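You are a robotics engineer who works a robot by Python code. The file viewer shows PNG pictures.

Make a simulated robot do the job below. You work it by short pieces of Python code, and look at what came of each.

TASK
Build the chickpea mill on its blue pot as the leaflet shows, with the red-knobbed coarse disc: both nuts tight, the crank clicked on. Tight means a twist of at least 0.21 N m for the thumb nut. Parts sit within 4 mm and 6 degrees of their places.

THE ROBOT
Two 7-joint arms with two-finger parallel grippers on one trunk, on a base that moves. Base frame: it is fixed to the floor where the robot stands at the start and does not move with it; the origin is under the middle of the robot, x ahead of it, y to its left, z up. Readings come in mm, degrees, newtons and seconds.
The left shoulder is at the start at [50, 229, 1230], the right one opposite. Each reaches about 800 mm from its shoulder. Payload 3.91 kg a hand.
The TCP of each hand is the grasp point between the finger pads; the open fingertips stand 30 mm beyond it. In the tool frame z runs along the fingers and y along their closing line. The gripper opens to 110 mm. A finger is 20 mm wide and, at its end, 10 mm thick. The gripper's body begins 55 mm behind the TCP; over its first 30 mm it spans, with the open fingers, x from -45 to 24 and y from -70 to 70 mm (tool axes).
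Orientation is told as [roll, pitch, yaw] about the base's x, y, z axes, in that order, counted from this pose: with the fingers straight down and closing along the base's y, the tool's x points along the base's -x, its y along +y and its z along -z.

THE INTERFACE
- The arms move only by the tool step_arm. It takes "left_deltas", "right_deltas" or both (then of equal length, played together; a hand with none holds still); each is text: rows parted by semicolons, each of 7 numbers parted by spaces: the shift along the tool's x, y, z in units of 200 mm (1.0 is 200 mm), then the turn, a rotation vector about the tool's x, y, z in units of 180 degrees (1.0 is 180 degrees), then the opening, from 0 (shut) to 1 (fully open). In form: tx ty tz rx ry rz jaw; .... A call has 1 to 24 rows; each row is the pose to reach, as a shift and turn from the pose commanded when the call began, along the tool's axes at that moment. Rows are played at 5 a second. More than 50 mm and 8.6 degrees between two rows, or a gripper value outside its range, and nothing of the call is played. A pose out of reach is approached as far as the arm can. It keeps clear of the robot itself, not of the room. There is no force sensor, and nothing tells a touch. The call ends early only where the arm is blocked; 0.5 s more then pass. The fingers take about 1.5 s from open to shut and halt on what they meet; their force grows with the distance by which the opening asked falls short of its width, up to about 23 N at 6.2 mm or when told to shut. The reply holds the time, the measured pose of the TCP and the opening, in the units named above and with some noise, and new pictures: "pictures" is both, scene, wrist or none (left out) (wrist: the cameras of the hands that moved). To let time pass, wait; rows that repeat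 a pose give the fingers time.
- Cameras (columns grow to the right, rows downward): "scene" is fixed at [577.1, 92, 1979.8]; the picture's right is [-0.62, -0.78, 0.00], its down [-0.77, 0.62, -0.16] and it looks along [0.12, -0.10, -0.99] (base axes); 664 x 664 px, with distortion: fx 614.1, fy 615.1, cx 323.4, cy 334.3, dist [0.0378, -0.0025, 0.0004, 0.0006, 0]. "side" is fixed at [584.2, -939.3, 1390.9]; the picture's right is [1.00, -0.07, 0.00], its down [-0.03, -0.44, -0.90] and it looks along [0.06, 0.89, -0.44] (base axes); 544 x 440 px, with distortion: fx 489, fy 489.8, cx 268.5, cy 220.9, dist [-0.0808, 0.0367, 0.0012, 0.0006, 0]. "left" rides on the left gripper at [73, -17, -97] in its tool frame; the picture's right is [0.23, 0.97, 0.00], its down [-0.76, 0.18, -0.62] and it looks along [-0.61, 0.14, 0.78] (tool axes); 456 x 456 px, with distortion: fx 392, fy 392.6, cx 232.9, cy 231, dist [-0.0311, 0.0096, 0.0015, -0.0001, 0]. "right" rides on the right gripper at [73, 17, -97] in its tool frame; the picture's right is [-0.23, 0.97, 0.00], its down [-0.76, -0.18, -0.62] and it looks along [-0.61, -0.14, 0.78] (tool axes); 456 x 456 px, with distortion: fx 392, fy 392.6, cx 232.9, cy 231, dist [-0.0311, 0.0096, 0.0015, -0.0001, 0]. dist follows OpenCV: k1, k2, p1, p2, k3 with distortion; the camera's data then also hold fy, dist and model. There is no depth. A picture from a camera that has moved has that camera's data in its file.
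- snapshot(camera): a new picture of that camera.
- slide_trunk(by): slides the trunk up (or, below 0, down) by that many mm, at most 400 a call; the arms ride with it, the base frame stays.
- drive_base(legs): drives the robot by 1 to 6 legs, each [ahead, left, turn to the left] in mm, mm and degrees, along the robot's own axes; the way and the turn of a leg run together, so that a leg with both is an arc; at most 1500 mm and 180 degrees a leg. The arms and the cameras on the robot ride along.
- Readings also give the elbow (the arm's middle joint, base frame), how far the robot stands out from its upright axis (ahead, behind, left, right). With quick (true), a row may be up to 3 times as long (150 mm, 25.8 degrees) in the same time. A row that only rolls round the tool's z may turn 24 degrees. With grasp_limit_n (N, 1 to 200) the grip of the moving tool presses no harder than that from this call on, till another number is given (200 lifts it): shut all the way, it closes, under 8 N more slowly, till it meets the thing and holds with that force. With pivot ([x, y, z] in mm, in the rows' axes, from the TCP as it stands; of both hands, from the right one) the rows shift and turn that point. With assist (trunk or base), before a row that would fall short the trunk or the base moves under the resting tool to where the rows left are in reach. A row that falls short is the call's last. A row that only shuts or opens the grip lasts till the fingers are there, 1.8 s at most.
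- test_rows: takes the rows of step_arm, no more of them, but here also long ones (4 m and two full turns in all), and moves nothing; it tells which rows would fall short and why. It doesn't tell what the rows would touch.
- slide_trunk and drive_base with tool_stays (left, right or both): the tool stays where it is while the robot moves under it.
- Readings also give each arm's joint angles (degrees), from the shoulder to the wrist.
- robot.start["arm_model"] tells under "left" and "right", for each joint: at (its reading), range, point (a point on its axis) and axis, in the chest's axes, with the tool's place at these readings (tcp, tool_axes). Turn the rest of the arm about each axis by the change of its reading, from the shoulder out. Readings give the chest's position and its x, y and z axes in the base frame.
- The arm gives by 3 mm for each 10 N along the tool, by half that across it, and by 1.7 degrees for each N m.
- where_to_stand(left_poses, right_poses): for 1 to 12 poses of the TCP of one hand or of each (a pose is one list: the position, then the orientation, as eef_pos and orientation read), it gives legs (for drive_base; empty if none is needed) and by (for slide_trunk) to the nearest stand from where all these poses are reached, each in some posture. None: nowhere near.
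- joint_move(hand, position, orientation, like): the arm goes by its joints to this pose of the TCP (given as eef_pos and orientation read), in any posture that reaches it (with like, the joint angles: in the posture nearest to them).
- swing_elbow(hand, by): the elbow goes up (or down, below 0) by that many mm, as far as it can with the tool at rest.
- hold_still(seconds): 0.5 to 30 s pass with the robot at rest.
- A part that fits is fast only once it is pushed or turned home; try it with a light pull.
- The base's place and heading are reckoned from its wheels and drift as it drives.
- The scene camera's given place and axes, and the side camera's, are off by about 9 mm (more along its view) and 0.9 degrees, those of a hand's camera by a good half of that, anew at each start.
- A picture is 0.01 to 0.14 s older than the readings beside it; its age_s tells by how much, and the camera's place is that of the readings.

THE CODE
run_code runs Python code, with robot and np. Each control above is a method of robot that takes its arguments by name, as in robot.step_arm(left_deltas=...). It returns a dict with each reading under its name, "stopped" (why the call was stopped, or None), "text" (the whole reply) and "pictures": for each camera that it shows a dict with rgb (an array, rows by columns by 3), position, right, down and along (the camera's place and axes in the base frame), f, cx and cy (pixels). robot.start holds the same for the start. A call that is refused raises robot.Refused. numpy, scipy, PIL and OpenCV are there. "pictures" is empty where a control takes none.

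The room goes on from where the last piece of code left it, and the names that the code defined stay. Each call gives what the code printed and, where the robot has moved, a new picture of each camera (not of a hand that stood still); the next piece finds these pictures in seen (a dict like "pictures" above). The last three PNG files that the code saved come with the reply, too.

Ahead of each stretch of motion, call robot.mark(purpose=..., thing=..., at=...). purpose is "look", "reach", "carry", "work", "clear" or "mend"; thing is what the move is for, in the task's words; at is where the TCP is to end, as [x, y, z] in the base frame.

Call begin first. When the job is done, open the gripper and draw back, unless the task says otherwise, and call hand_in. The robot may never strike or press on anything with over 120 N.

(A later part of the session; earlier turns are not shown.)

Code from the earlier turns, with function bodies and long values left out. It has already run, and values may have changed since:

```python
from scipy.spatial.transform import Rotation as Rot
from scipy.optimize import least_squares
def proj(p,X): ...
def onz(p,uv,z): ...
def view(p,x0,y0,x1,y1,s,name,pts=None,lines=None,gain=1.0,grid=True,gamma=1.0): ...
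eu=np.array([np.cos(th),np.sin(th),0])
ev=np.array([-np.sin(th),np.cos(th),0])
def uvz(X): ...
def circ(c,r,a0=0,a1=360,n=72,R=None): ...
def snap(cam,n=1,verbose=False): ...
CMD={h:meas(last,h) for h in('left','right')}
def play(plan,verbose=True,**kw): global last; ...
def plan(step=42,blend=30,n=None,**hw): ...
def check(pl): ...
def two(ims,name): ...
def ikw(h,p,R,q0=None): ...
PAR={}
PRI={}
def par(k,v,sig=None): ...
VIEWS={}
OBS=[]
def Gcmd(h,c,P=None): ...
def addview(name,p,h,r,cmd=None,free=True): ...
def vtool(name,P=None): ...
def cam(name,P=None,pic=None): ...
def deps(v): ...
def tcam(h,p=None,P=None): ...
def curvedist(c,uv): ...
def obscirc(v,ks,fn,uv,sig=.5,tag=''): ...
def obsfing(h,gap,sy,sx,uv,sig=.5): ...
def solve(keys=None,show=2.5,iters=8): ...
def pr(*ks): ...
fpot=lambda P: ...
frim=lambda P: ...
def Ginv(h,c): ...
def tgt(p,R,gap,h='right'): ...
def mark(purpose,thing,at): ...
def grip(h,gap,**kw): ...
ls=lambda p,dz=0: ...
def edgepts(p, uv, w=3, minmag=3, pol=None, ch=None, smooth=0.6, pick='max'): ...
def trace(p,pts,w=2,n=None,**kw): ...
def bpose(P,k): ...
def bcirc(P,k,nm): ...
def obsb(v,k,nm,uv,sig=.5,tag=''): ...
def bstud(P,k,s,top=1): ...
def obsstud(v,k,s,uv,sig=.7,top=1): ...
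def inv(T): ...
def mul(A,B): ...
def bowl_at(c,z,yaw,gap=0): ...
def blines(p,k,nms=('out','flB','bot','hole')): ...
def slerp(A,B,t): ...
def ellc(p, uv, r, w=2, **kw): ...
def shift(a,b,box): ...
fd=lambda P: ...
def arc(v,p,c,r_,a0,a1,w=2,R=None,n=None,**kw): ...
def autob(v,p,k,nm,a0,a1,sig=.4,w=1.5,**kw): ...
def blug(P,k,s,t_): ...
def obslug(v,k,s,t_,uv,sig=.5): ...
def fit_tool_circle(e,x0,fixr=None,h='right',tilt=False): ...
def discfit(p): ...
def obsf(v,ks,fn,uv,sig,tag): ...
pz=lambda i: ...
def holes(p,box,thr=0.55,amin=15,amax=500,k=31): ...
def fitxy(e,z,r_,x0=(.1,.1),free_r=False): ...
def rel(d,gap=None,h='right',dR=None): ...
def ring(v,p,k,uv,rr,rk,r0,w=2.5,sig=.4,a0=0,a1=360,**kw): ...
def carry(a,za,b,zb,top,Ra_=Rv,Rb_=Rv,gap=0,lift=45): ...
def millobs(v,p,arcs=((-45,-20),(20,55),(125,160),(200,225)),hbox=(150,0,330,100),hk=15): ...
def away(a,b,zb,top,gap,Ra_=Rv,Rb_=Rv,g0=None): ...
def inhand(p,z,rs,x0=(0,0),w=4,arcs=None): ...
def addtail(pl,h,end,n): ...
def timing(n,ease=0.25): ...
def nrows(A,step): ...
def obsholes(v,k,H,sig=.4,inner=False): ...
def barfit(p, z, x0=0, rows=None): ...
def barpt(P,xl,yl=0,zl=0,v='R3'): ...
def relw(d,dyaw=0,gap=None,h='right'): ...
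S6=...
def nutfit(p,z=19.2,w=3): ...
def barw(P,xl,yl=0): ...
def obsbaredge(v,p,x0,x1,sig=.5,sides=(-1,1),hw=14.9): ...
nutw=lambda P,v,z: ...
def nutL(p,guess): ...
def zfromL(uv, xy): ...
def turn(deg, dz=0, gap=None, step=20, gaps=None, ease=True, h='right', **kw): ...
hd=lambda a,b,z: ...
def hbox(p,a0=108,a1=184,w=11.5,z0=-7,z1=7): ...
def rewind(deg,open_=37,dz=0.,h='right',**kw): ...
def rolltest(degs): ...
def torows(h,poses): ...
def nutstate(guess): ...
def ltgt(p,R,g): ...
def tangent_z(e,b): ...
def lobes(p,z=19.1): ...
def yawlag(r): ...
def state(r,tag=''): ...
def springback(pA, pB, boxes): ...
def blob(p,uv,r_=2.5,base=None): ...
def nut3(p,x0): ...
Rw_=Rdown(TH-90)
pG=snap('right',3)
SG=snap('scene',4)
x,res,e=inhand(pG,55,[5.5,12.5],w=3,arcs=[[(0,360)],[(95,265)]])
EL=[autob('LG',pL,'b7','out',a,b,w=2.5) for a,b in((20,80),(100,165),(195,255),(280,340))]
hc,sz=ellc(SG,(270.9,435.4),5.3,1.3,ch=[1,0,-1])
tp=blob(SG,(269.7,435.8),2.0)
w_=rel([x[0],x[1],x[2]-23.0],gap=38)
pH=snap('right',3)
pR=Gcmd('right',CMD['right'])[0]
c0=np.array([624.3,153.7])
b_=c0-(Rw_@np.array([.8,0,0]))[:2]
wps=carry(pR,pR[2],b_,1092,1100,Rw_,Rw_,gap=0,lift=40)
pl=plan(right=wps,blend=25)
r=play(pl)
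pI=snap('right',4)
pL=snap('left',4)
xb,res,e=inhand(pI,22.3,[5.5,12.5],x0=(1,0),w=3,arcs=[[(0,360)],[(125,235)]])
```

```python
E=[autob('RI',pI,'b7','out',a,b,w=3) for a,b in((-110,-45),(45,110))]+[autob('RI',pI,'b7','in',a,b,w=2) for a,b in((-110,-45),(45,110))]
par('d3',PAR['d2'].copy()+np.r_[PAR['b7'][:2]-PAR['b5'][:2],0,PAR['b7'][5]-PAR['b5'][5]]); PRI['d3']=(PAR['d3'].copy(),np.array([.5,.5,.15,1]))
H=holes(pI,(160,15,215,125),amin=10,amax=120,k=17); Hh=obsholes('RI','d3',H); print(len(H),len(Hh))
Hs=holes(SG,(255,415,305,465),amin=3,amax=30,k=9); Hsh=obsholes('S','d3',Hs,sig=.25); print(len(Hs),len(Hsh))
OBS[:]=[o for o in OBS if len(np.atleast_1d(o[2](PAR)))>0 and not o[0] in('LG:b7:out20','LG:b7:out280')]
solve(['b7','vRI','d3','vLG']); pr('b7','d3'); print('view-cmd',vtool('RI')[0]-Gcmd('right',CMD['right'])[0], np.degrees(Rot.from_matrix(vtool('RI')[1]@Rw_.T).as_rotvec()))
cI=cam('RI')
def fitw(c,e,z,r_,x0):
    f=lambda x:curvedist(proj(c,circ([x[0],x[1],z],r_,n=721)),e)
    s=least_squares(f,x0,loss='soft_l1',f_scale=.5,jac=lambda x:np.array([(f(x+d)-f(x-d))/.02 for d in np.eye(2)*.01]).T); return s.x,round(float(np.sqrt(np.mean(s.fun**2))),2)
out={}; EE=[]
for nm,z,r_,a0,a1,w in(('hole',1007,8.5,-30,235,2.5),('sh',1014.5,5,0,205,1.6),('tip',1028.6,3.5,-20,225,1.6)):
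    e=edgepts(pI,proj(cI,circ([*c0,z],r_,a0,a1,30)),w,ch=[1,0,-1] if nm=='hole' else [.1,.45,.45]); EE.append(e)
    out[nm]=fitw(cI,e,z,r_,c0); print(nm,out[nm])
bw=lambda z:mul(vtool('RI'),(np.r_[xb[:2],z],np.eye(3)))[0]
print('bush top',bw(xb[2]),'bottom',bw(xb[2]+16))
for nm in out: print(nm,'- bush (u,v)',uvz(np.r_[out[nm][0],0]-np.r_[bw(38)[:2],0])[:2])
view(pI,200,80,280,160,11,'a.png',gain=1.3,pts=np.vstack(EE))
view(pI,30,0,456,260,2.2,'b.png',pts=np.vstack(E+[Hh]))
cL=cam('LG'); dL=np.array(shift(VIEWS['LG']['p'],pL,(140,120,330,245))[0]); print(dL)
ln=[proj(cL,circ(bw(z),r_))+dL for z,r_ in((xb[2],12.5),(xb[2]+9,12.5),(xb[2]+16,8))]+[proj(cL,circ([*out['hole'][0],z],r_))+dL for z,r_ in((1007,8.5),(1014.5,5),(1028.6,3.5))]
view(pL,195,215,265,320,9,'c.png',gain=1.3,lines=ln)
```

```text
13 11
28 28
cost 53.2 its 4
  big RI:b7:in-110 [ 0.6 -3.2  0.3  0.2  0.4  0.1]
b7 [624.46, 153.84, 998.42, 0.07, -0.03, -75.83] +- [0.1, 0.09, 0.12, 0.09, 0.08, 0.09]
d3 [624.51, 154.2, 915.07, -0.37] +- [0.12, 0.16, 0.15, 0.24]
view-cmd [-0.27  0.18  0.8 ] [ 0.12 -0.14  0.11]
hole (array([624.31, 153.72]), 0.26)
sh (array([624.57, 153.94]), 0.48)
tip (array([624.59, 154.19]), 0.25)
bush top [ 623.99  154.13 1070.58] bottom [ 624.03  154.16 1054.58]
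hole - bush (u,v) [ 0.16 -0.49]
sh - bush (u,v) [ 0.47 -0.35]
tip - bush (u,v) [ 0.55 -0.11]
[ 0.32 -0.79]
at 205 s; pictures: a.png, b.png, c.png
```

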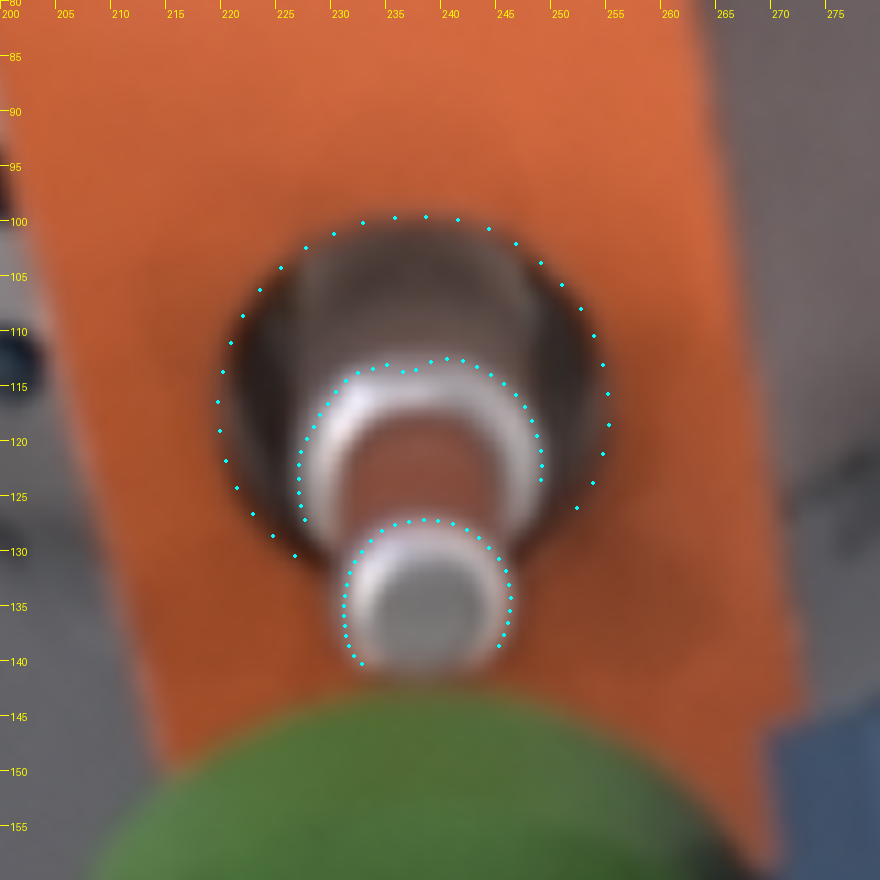

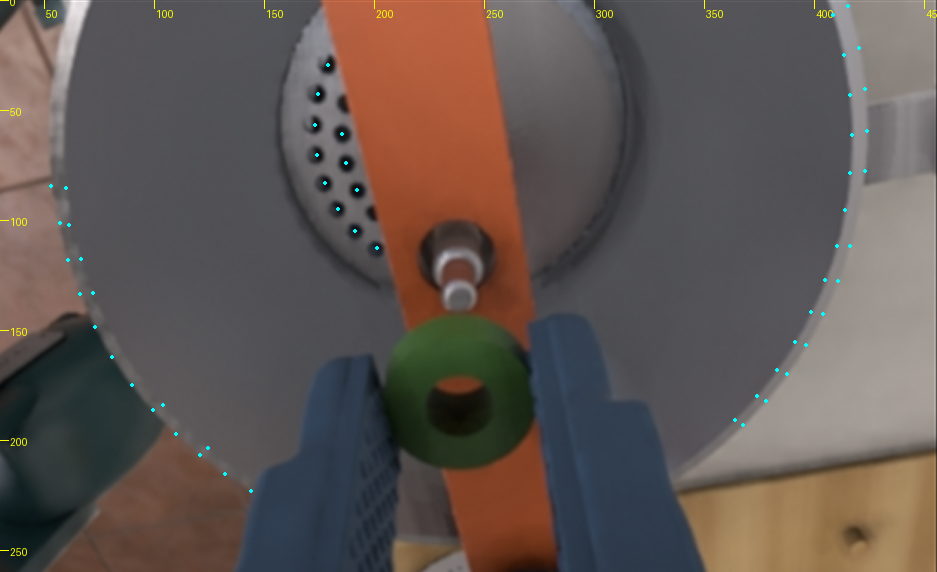

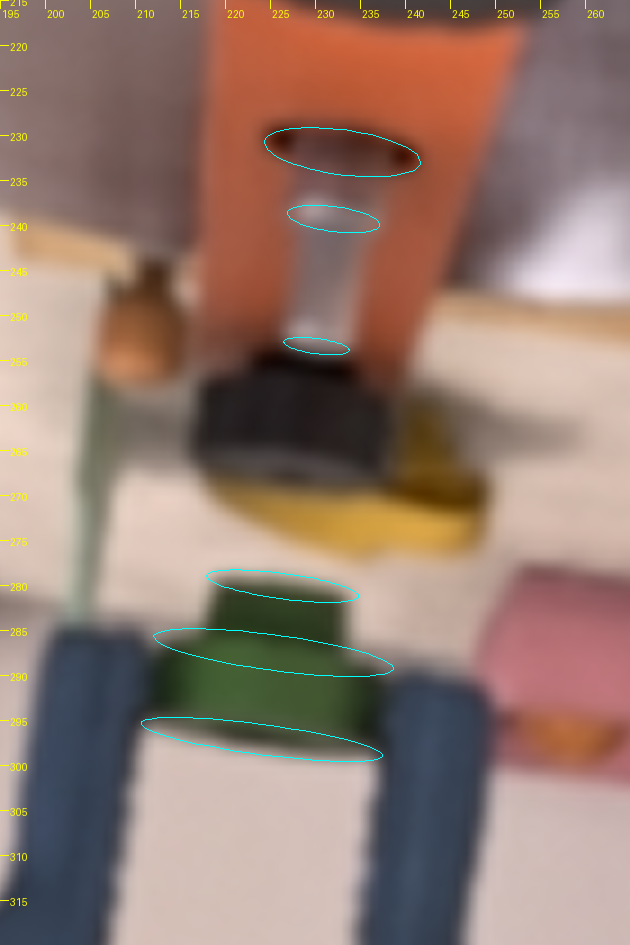

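```python
p0,R0_=CMD['right']; tr=.35*eu-.35*ev; pBush0=p0+tr
dzs=[-4,-12,-21,-28,-33,-37,-40,-42,-43.3]
mark('carry','green bush',Gcmd('right',(pBush0+[0,0,-55.5],R0_))[0])
r=play({'right':[(p0+tr*min(1,-z/12)+np.array([0,0,z]),R0_,0) for z in dzs]})
pJ=snap('right',3); pL=snap('left',4)
xb2,res,e=inhand(pJ,22.3,[5.5,12.5],x0=(1,0),w=2,arcs=[[(-70,70)],[(125,235),(-50,50)]]); print('bush in tool',xb2,res)
print('bush shift in picture',shift(pI,pJ,(212,195,265,212)))
dL=np.array(shift(VIEWS['LG']['p'],pL,(140,120,330,222))[0]); print(dL)
bw2=lambda z,dz:bw(z)+tr+[0,0,dz]
ln=[proj(cL,circ(bw2(z,-43.3),r_))+dL for z,r_ in((xb[2],12.5),(xb[2]+9,12.5),(xb[2]+16,8))]
two([view(pJ,170,110,310,240,6,None,gain=1.3),view(pL,200,210,265,280,11,None,gain=1.3,lines=ln)],'a.png')
```

```text
right pos [ 624.5  151.9 1048.9] ori [0.2, 0.1, -75.2] gap 24.3 meas-cmd [-0.51 -1.2   0.57] [0.2, -0.15, 0.18] q [105, 8, -103, 104, -78, 76, 5]
 t 207.5 chest [295.7, 7.7, 1232.8] stopped None
bush in tool [ 0.8   0.05 22.57] 0.21243534451585377
bush shift in picture ([-0.28999999165534973, 0.20999999344348907], 0.845)
[ 0.33 -0.66]
at 208 s; pictures: scene, right, side, a.png
```

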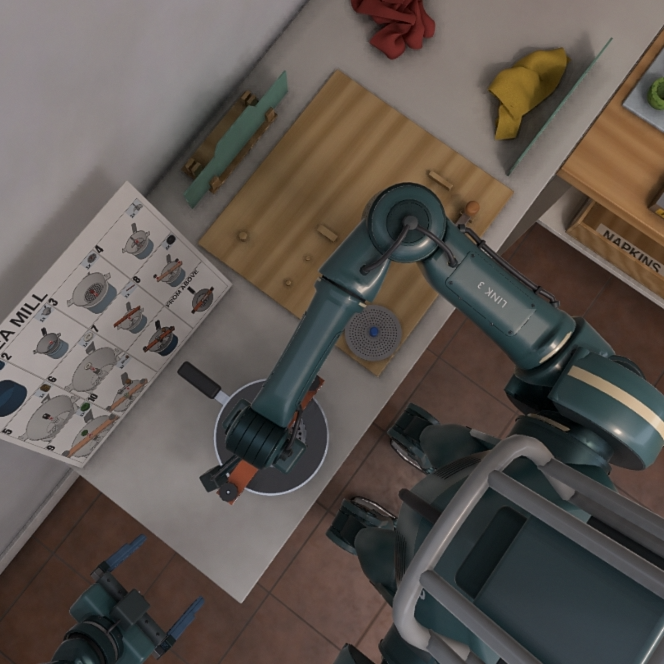

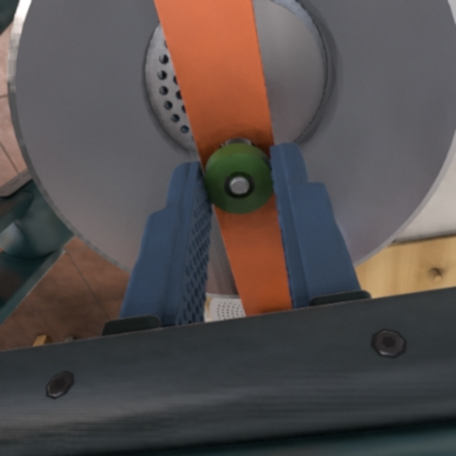

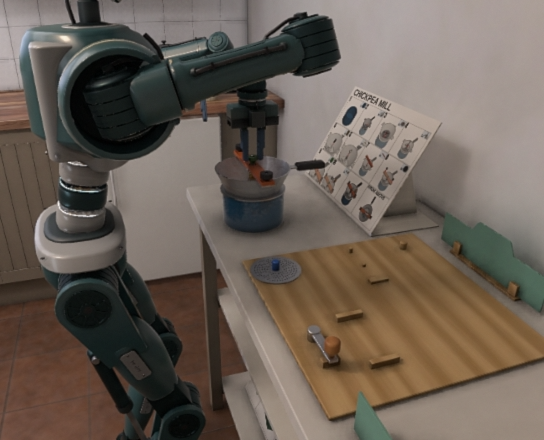

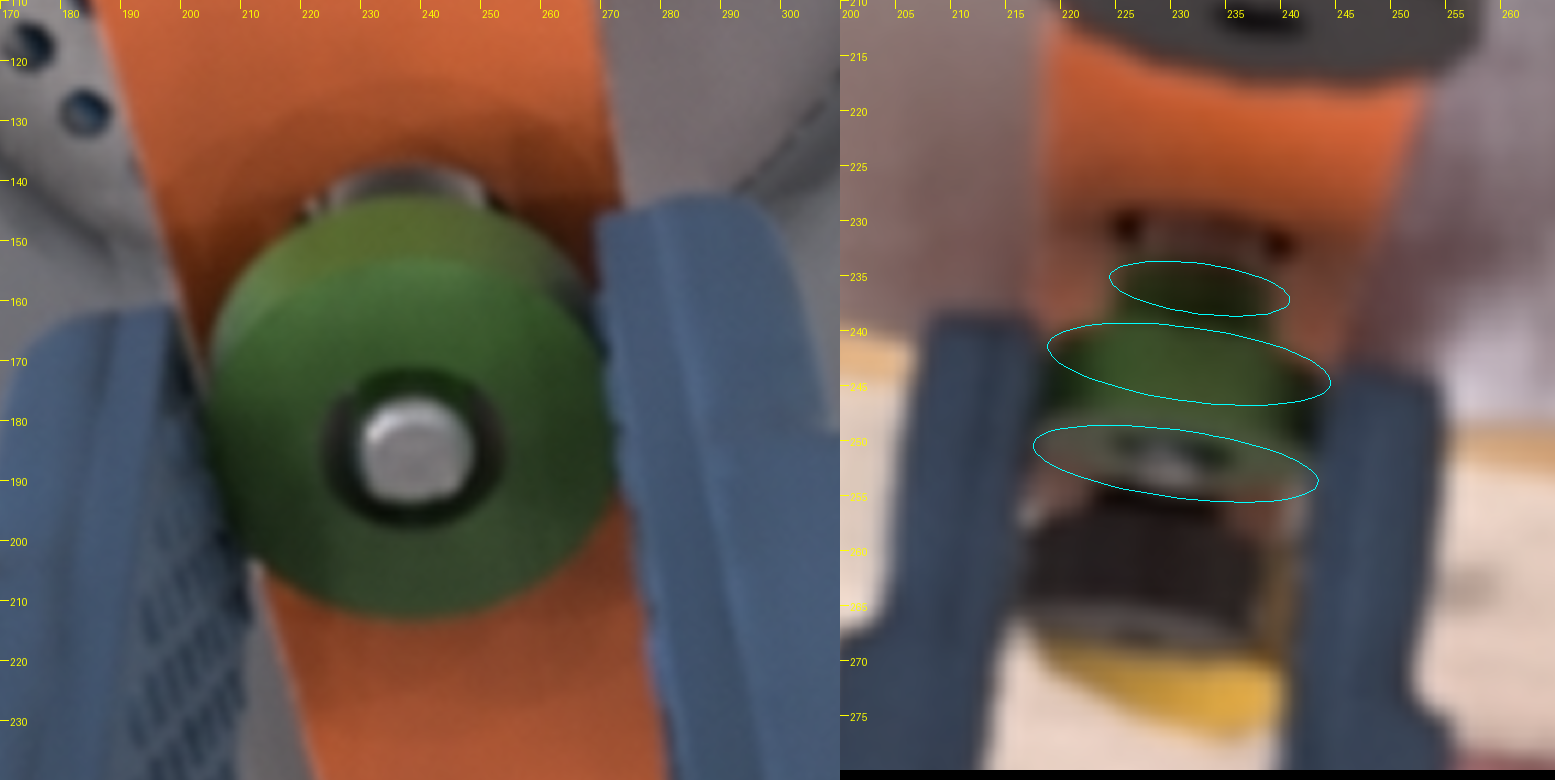

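```python
R0_=CMD['right'][1]
r=play({'right':[(pBush0+np.array([0,0,z]),R0_,0) for z in(-46,-49,-52,-54.5,-56,-56.8)]})
pK=snap('right',3); pL=snap('left',4); addview('RK',pK,'right',r,free=False)
xb2,res,e=inhand(pK,22.3,[5.5,12.5],x0=(1,0),w=2,arcs=[[(-70,70)],[(125,235),(-50,50)]]); print('bush in tool',xb2,res)
dL=np.array(shift(VIEWS['LG']['p'],pL,(140,120,330,220))[0]); print(dL)
ln=[proj(cL,circ([624.3,153.8,z],r_))+dL for z,r_ in((1015,12.5),(1007,12.5))]
two([view(pK,170,110,310,240,6,None,gain=1.3),view(pL,200,210,265,280,11,None,gain=1.3,lines=ln)],'a.png')
E=[autob('RK',pK,'b7','out',a,b,w=3) for a,b in((-120,-50),(45,80))]
H=holes(pK,(140,15,215,165),amin=10,amax=160,k=19); Hh=obsholes('RK','d3',H); print(len(H),len(Hh))
OBS[:]=[o for o in OBS if len(np.atleast_1d(o[2](PAR)))>0]
solve(['vRK']); print(vtool('RK')[0],'view-cmd',vtool('RK')[0]-Gcmd('right',CMD['right'])[0])
view(pK,215,170,262,217,16,'b.png',gain=1.2)
```

```text
right pos [ 624.3  151.6 1036.7] ori [0.2, 0.1, -75.2] gap 24.3 meas-cmd [-0.71 -1.5   1.87] [0.2, -0.15, 0.18] q [104, 7, -104, 104, -80, 75, 6]
 t 209.0 chest [295.6, 7.6, 1232.9] stopped None
bush in tool [ 0.35 -0.   23.21] 0.7101553243358978
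[ 0.44 -0.82]
4 3
cost 70.5 its 5
  big RK:b7:out-120 11.5
[ 624.63  152.36 1037.04] view-cmd [-0.29 -0.37  1.84]
at 209 s; pictures: scene, right, side, a.png, b.png
```

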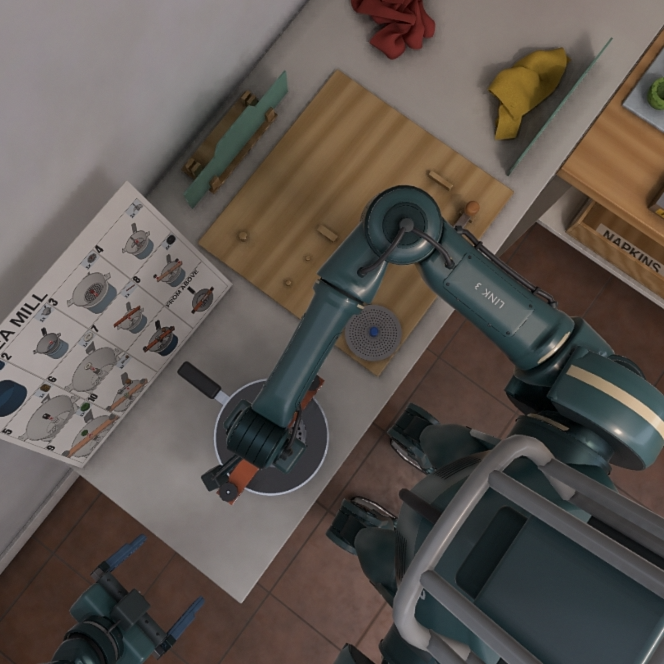

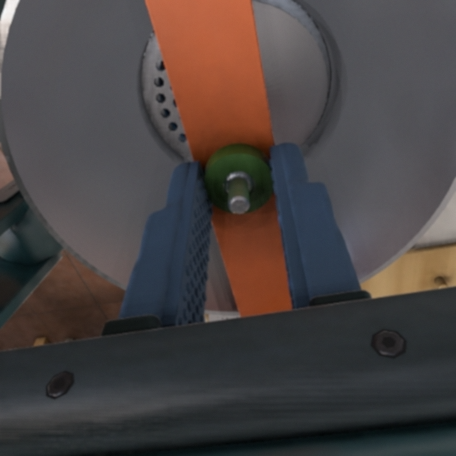

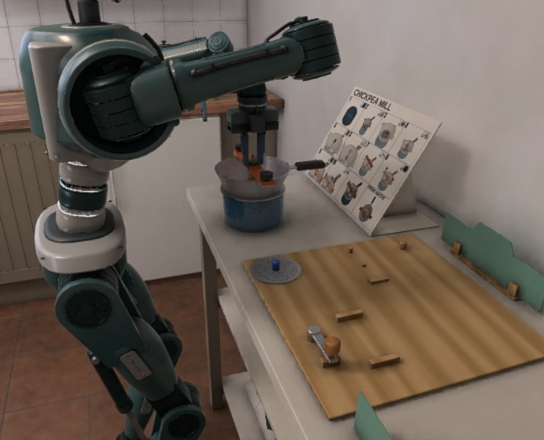

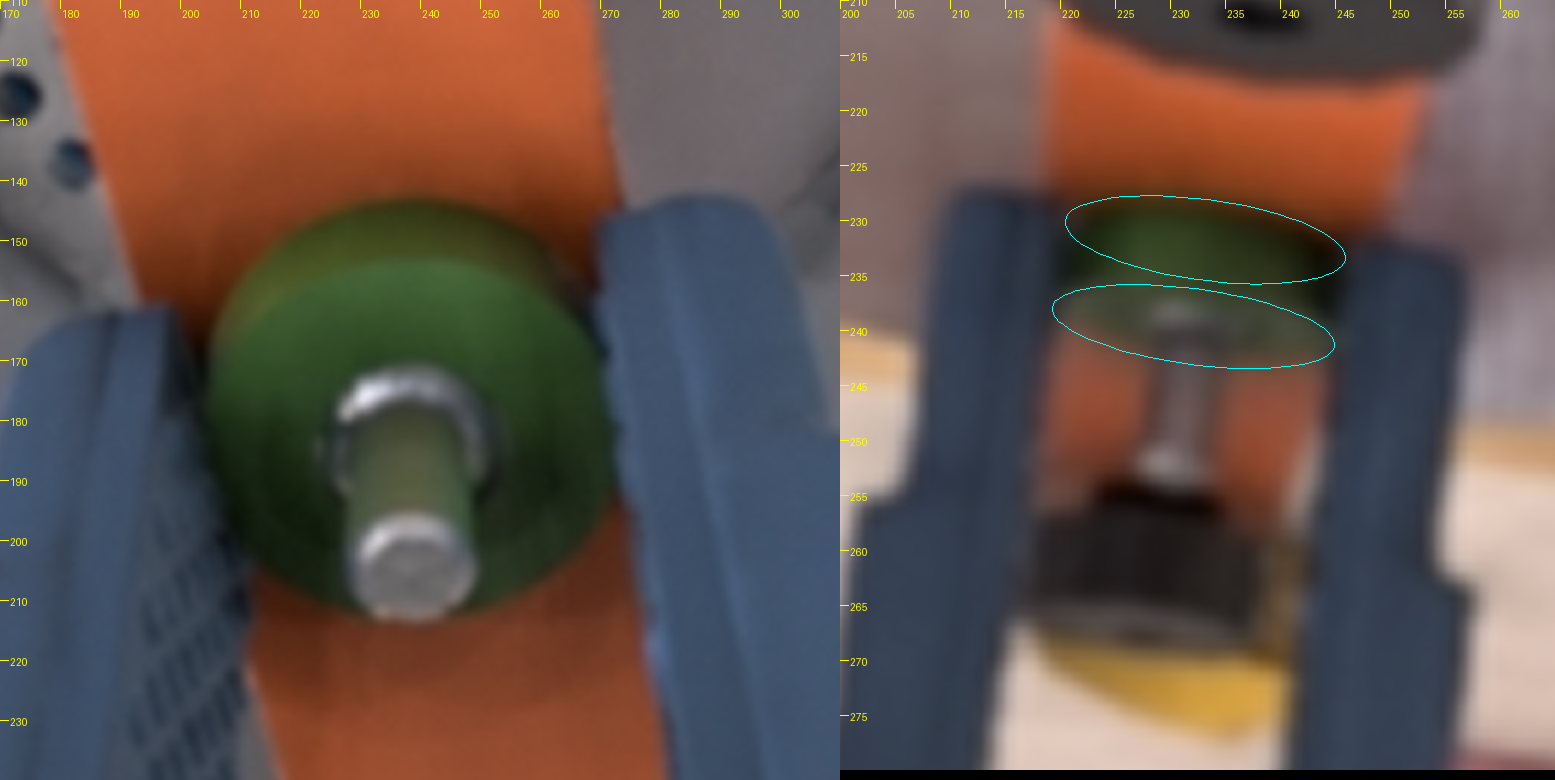

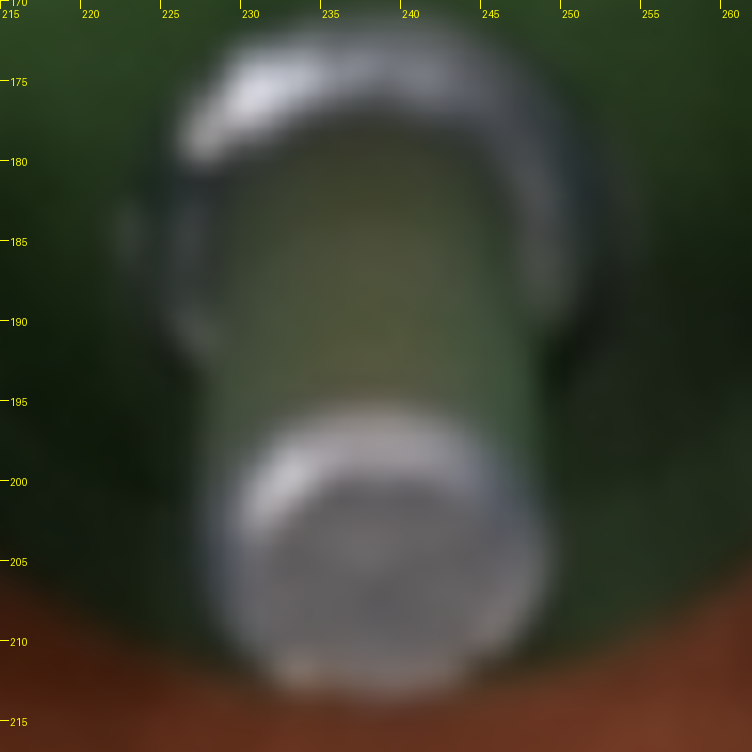

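```python
DK=snap('side',6)
ch=PAR['crankhub']; print(PAR['crankknob'],PAR['rch'],uvz(ch),uvz(PAR['crankknob']))
a_=view(DK,295,315,355,378,12,None,gain=1.3); b_=view(SG,430,190,490,255,12,None,gain=1.2)
two([a_,b_],'a.png')
p1=VIEWS['R1']['p']; u1=proj(cam('R1'),ch)[0]; print(u1)
ims=[]
for v in VIEWS:
    try:
        c_=cam(v); u1=proj(c_,ch)[0]; d_=np.linalg.norm(c_['position']-ch)
        if 5<u1[0]<450 and 5<u1[1]<300 and (ch-c_['position'])@c_['along']>0: print(v,u1,round(d_))
    except Exception as ex: pass
u1=proj(cam('R1'),ch)[0]; view(p1,u1[0]-70,u1[1]-60,u1[0]+90,u1[1]+60,6,'b.png',gain=1.2)
```

```text
[ 720.7  -376.68  915.32] [10.56] [ 602.85 -480.16  886.73] [ 602.48 -546.18  915.32]
[ 16.09 106.48]
Lb [212.32 236.81] 869
Rh [  9.34 169.48] 206
R1 [ 16.09 106.48] 195
LG [211.85 238.32] 869
at 209 s; pictures: a.png, b.png
```

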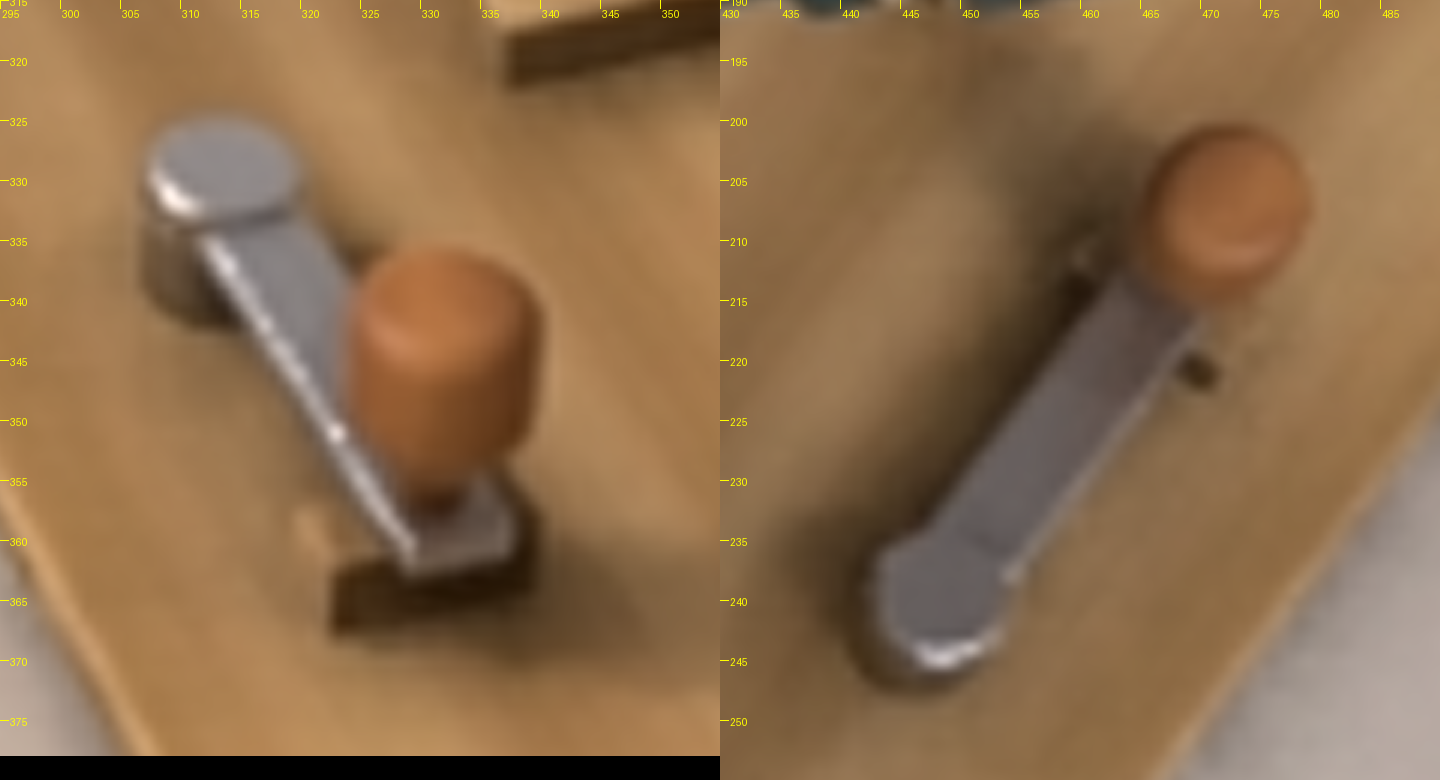

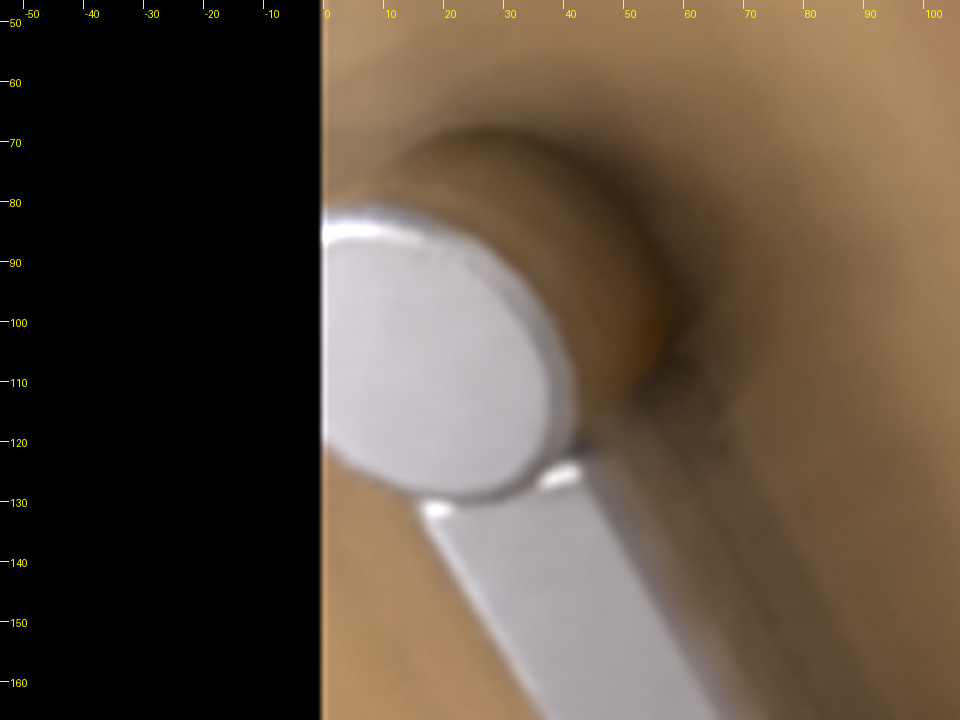

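```python
mark('clear','green bush',Gcmd('right',CMD['right'])[0]+[0,0,1.5])
r=play({'right':[relw([0,0,1.5],gap=38)]})
assert r['right_finger_gap']>30
pR=Gcmd('right',CMD['right'])[0]; ch=PAR['crankhub'].copy(); f_=lambda t:pR[:2]+t*(ch[:2]-pR[:2])
wr=[tgt(np.r_[pR[:2],1084],Rw_,40),tgt(np.r_[f_(.45),1072],Rw_,42),tgt(np.r_[f_(.96),985],Rw_,44),tgt(np.r_[ch[:2],937],Rw_,44)]
pl=plan(right=wr,blend=25); check(pl); print(ikw('right',np.r_[ch[:2],902],Rw_))
for p_ in pl['right']: print(uvz(p_[0]).round(0),end=' ')
mark('reach','crank',np.r_[ch[:2],937])
r=play(pl)
pM=snap('right',4); addview('RM',pM,'right',r); pL=snap('left',4); SM=snap('scene',4); DM=snap('side',4); addview('LM',pL,'left',r)
view(pM,150,80,330,340,3.6,'a.png',lines=[proj(cam('RM'),circ(ch,10.6))])
two([view(pL,205,210,260,275,11,None,gain=1.3),view(SM,250,415,292,457,17,None,gain=1.2)],'b.png')
```

```text
right pos [ 623.9  151.5 1036.3] ori [0.2, 0.1, -75.2] gap 38.0 meas-cmd [-1.11 -1.6  -0.03] [0.2, -0.15, 0.18] q [104, 7, -104, 104, -80, 75, 6]
 t 209.9 chest [295.7, 7.7, 1232.8] stopped None
19 rows: every row is in reach
(array([  61.,   93.,  -90.,  119., -104.,   64.,  -58.]), np.float64(0.0), np.float64(0.0), array([ 506., -493., 1228.]))
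[ 643.   -9. 1046.] [ 643.  -10. 1067.] [ 642.  -24. 1082.] [ 639.  -63. 1081.] [ 635. -102. 1078.] [ 632. -142. 1076.] [ 629. -182. 1074.] [ 625. -221. 1071.] [ 622. -259. 1058.] [ 619. -296. 1045.] [ 616. -334. 1031.] [ 613. -371. 1018.] [ 609. -407. 1005.] [ 607. -438.  993.] [ 605. -460.  981.] [ 604. -470.  963.] [ 604. -475.  949.] [ 603. -479.  940.] [ 603. -480.  937.] right pos [ 705.1 -312.1  936.4] ori [0.1, -0.1, -75.2] gap 43.1 meas-cmd [ 0.37  0.27 -0.67] [-0.02, -0.11, 0.18] q [97, 97, -117, 122, -102, 73, -60]
 t 214.1 chest [297.0, 6.4, 1228.0] stopped None
at 214 s; pictures: scene, right, side, a.png, b.png
```

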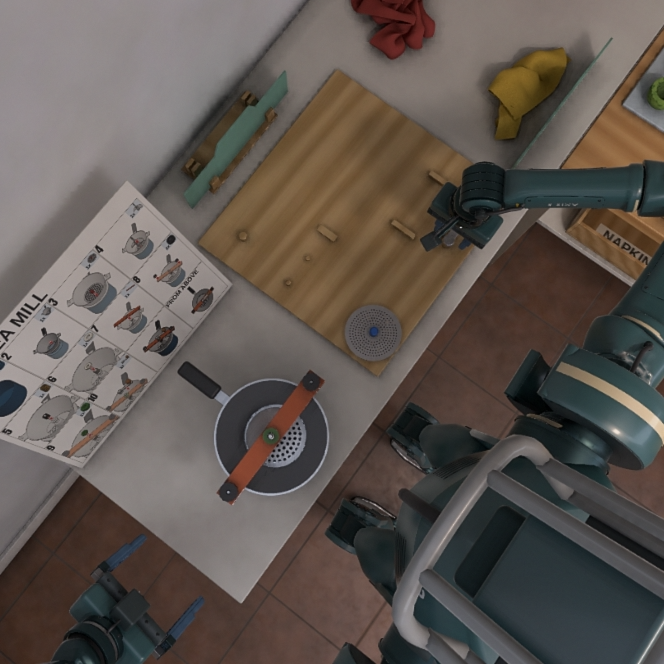

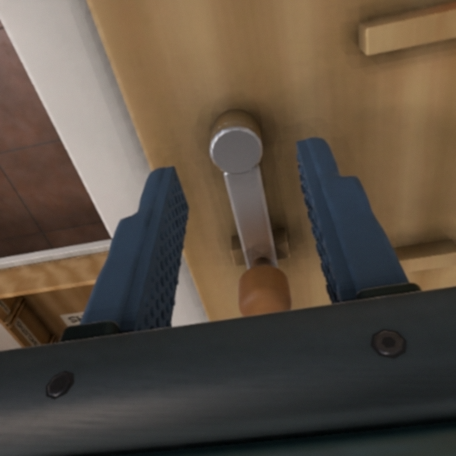

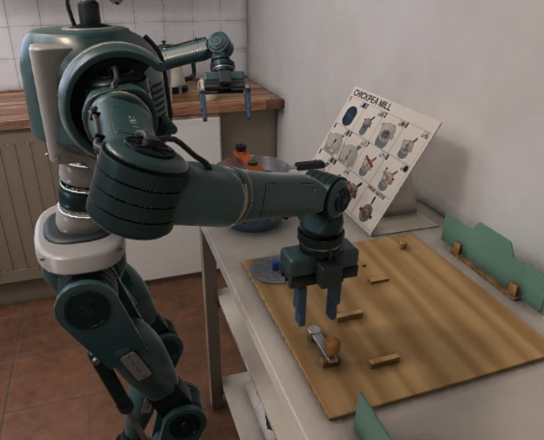

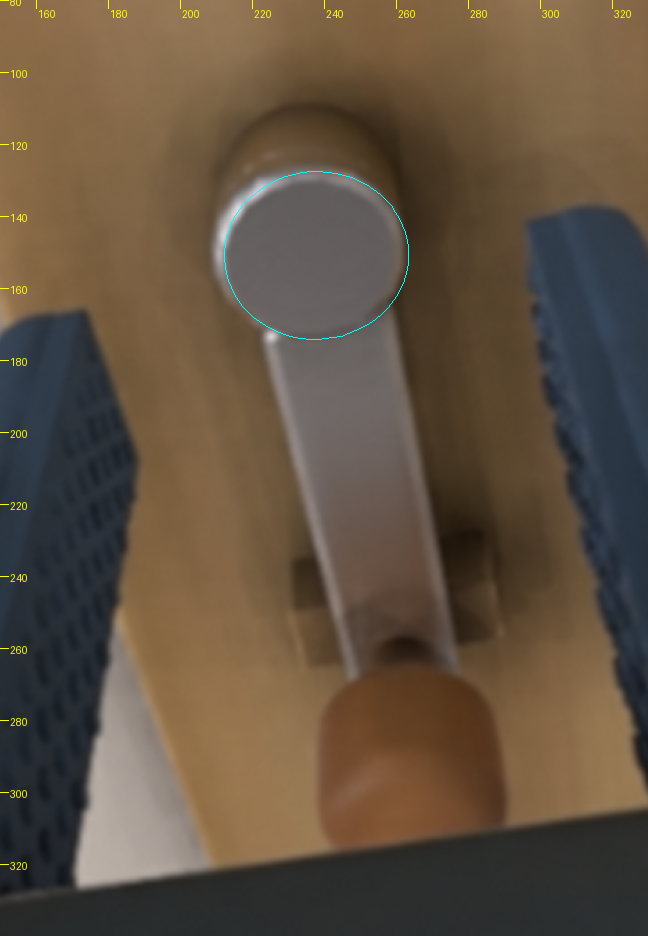

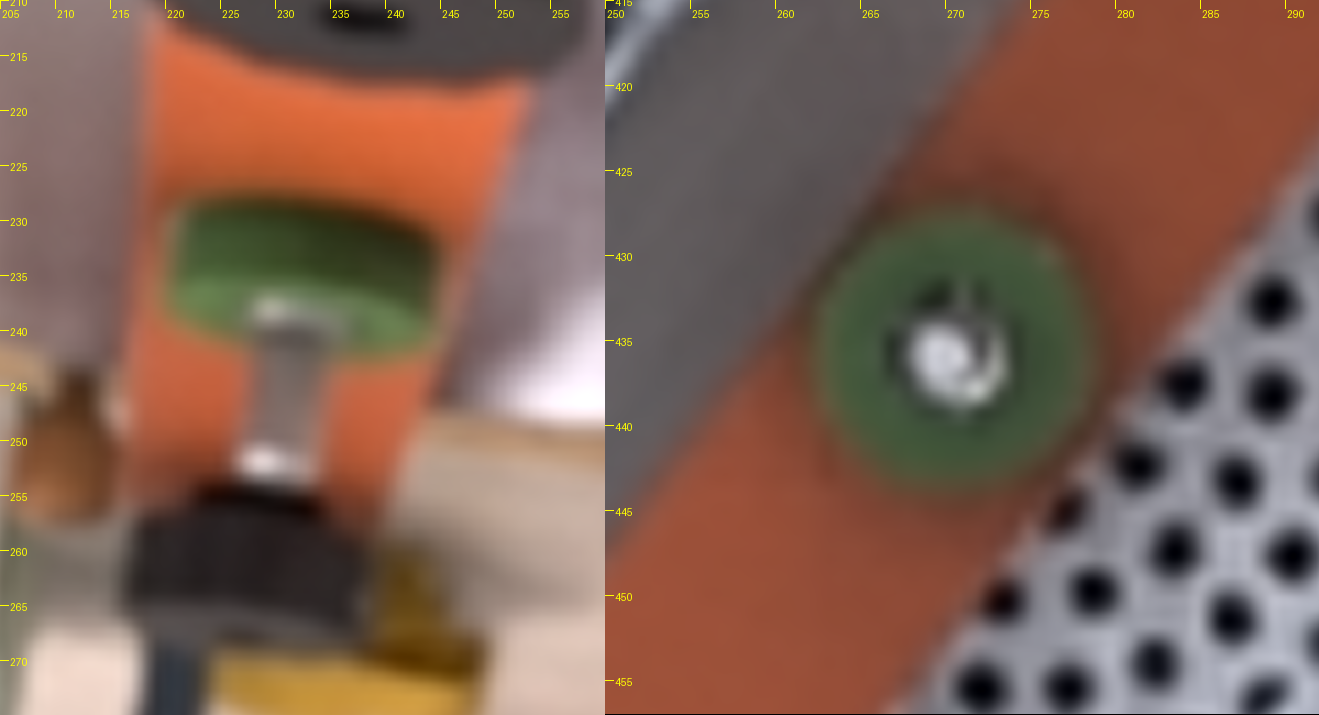

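```python
q=tcam('right')
zt=vtool('RM')[0][2]-ch[2]; print('top z in tool',zt)
e=edgepts(pM,proj(q,circ([0,-.8,zt+1],11,-125,125,40)),2.2,ch=[-.3,0,1]); print(fitxy(e,zt+1,11,free_r=True),fitxy(e,zt+1,11))
e2=edgepts(pM,proj(q,circ([0,-.8,zt],10,150,210,10)),2.5,minmag=1)
eb=edgepts(pM,proj(q,circ([0,-.8,zt+19.5],11,-60,60,20)),3,minmag=.8)
xh=fitxy(e,zt+1,11)[0]
f=lambda z:curvedist(proj(q,circ([*xh,z[0]],11,n=721)),eb); s_=least_squares(f,[zt+19.],loss='soft_l1',f_scale=.4,diff_step=1e-3); print('bottom z',s_.x,'height',s_.x-zt)
el=trace(pM,[(225,180),(235,220),(245,260)],2.5); er=trace(pM,[(260.5,176),(268,220),(275.5,260)],2.5)
for e_ in(el,er):
    X=onz(q,e_,zt+2.5); k=np.polyfit(X[:,0],X[:,1],1); print('edge slope deg',np.degrees(np.arctan(k[0])),'offset',k[1])
view(pM,190,95,300,275,5.5,'a.png',pts=np.vstack([e,e2,eb,el,er]))
```

```text
top z in tool 50.1100394144579
(array([-0.07, -1.15, 10.95]), 0.3) (array([-0.12, -1.15]), 0.31)
bottom z [70.8] height [20.69]
edge slope deg 0.7622911448518546 offset -9.108967589660592
edge slope deg 0.5939900210677055 offset 6.9873108785069755
at 214 s; pictures: a.png
```

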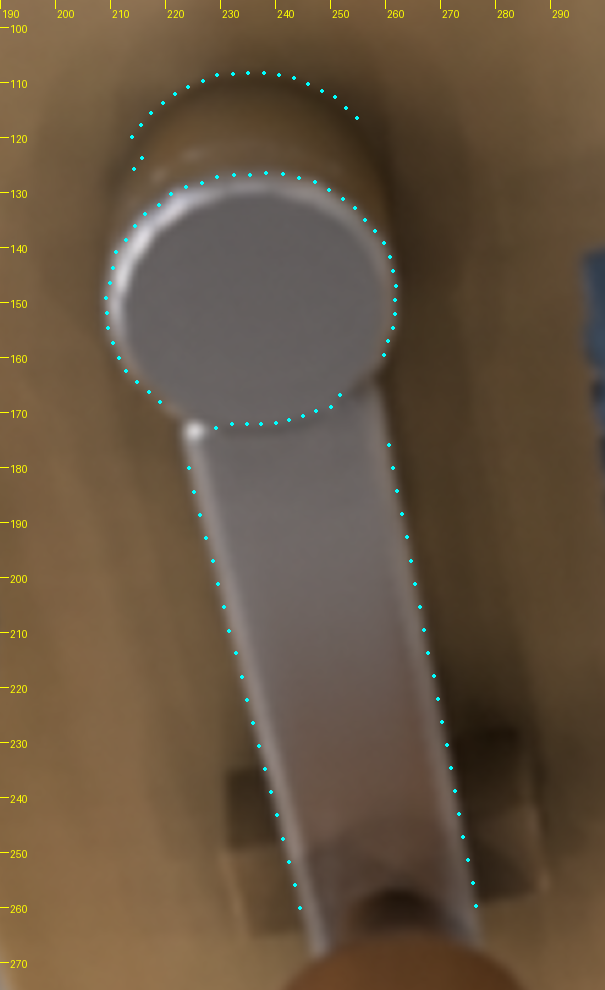

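```python
w_=rel([xh[0],xh[1],zt-13.3],gap=34)
mark('reach','crank',Gcmd('right',w_[:2])[0])
pl=plan(right=[w_],n=5); pl['right'].append((w_[0],w_[1],0))
r=play(pl,grasp_limit_n=200)
pN=snap('right',4); addview('RN',pN,'right',r); DN=snap('side',4)
def hubfit(p,z=13.3,x0=(0,0),w=3):
    e=edgepts(p,proj(q,circ([*x0,z+1],11,-60,60,25)),w,ch=[-.3,0,1],minmag=1)
    e2=edgepts(p,proj(q,circ([*x0,z],10,150,210,10)),w,minmag=.8)
    return e,e2
e,e2=hubfit(pN); print(fitxy(e,14.3,11),fitxy(e,14.3,11,free_r=True))
view(pN,170,120,320,330,4.5,'a.png',pts=np.vstack([e,e2]),lines=[proj(q,circ([0,0,33.3],11))])
view(DN,290,290,360,378,10,'b.png',gain=1.3)
```

```text
right pos [ 704.2 -312.9  900.8] ori [0.0, -0.3, -75.5] gap 21.4 meas-cmd [ 0.54 -0.09  0.54] [-0.24, -0.06, -0.12] q [92, 94, -120, 119, -105, 66, -58]
 t 216.1 chest [297.0, 6.4, 1228.0] stopped None
(array([-0.25,  0.3 ]), 0.69) (array([ 0.07,  0.33, 10.71]), 0.72)
at 216 s; pictures: scene, right, side, a.png, b.png
```

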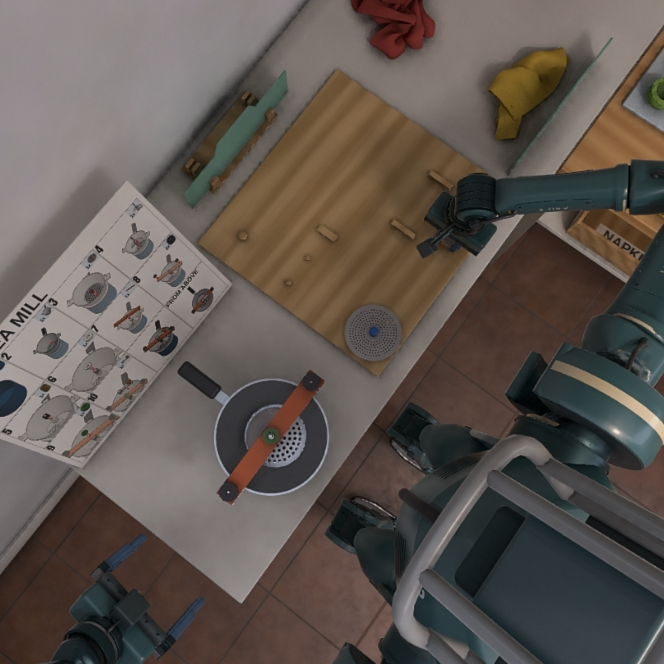

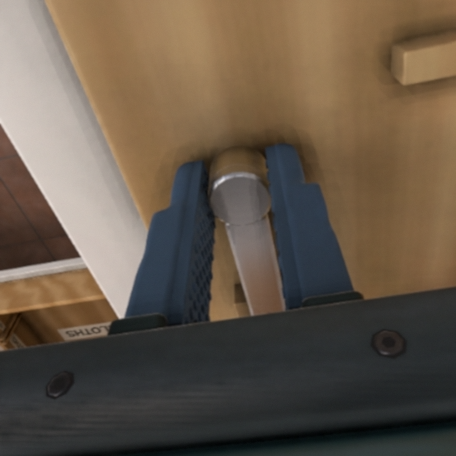

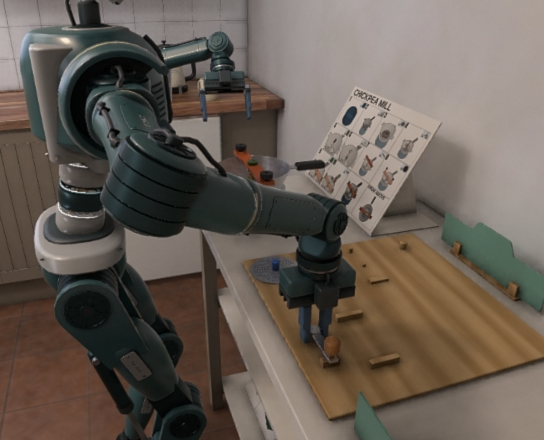

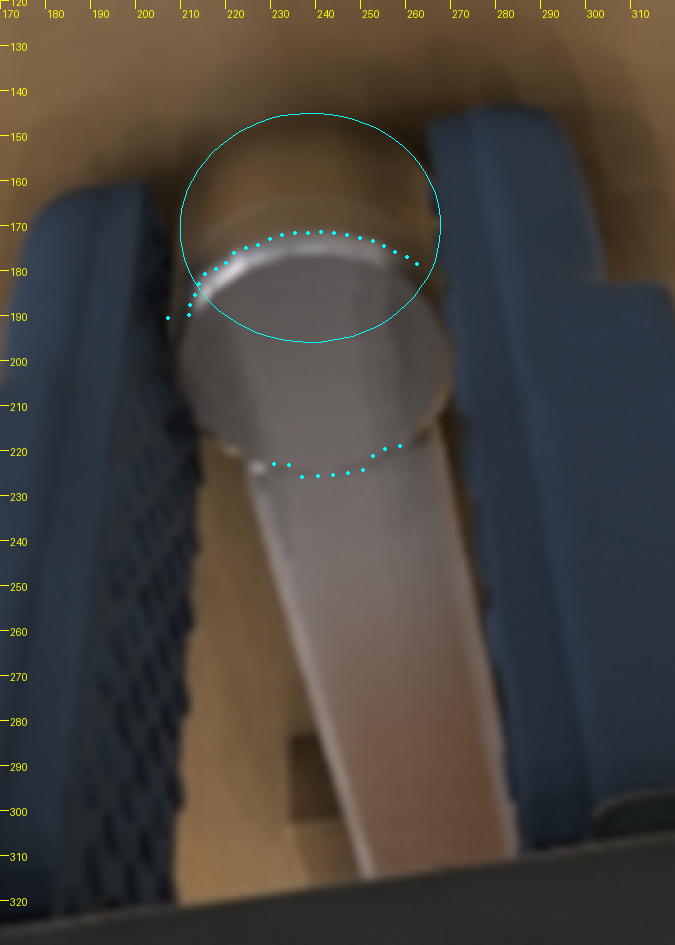

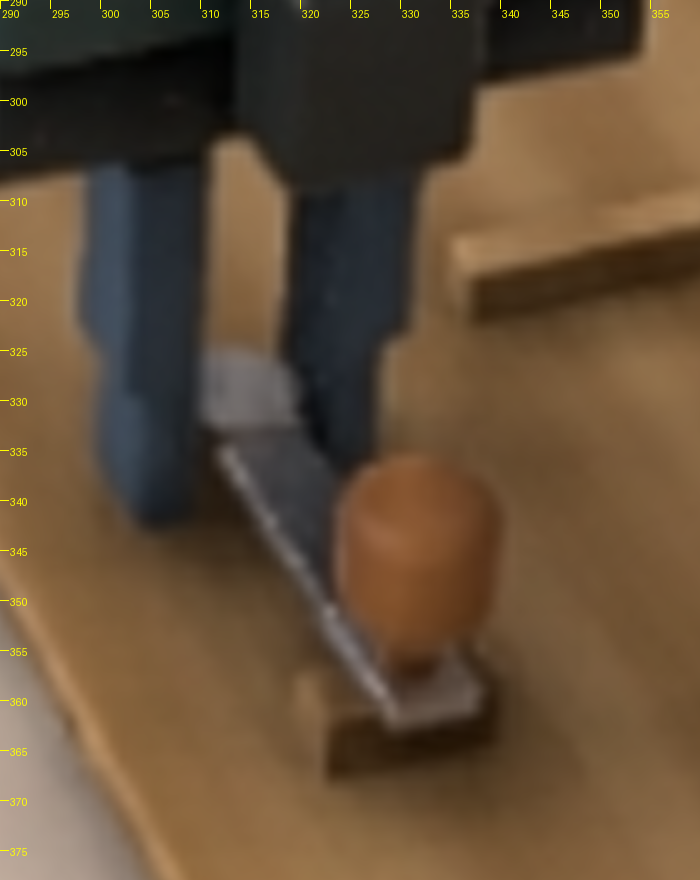

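```python
pR=Gcmd('right',CMD['right'])[0]; c0=np.array([624.5,154.0]); b_=c0
wps=carry(pR,pR[2],b_,1088,1096,Rw_,Rw_,gap=0,lift=45)
pl=plan(right=wps,blend=25,step=36); check(pl)
mark('carry','crank',np.r_[b_,1088])
r=play(pl)
pO=snap('right',5); addview('RO',pO,'right',r); pL=snap('left',5); DO=snap('side',5); SO=snap('scene',3)
print(shift(pN,pO,(215,168,262,185)))
view(pO,170,80,320,330,3.8,'a.png',lines=[proj(cam('RO'),circ([*c0,z],r_)) for z,r_ in((1014.5,12.5),(1028.6,3.5))])
view(pL,195,215,265,325,9,'b.png',gain=1.3)
view(DO,225,115,290,180,12,'c.png',gain=1.4)
```

```text
22 rows: every row is in reach
right pos [ 623.   154.3 1087.9] ori [0.0, -0.3, -75.5] gap 21.4 meas-cmd [-1.58 -0.12  0.27] [-0.24, -0.06, -0.12] q [107, 8, -98, 102, -74, 82, 4]
 t 221.0 chest [297.1, 6.4, 1227.6] stopped None
([0.6299999952316284, -0.699999988079071], 0.932)
at 221 s; pictures: scene, right, side, a.png, b.png, c.png
```

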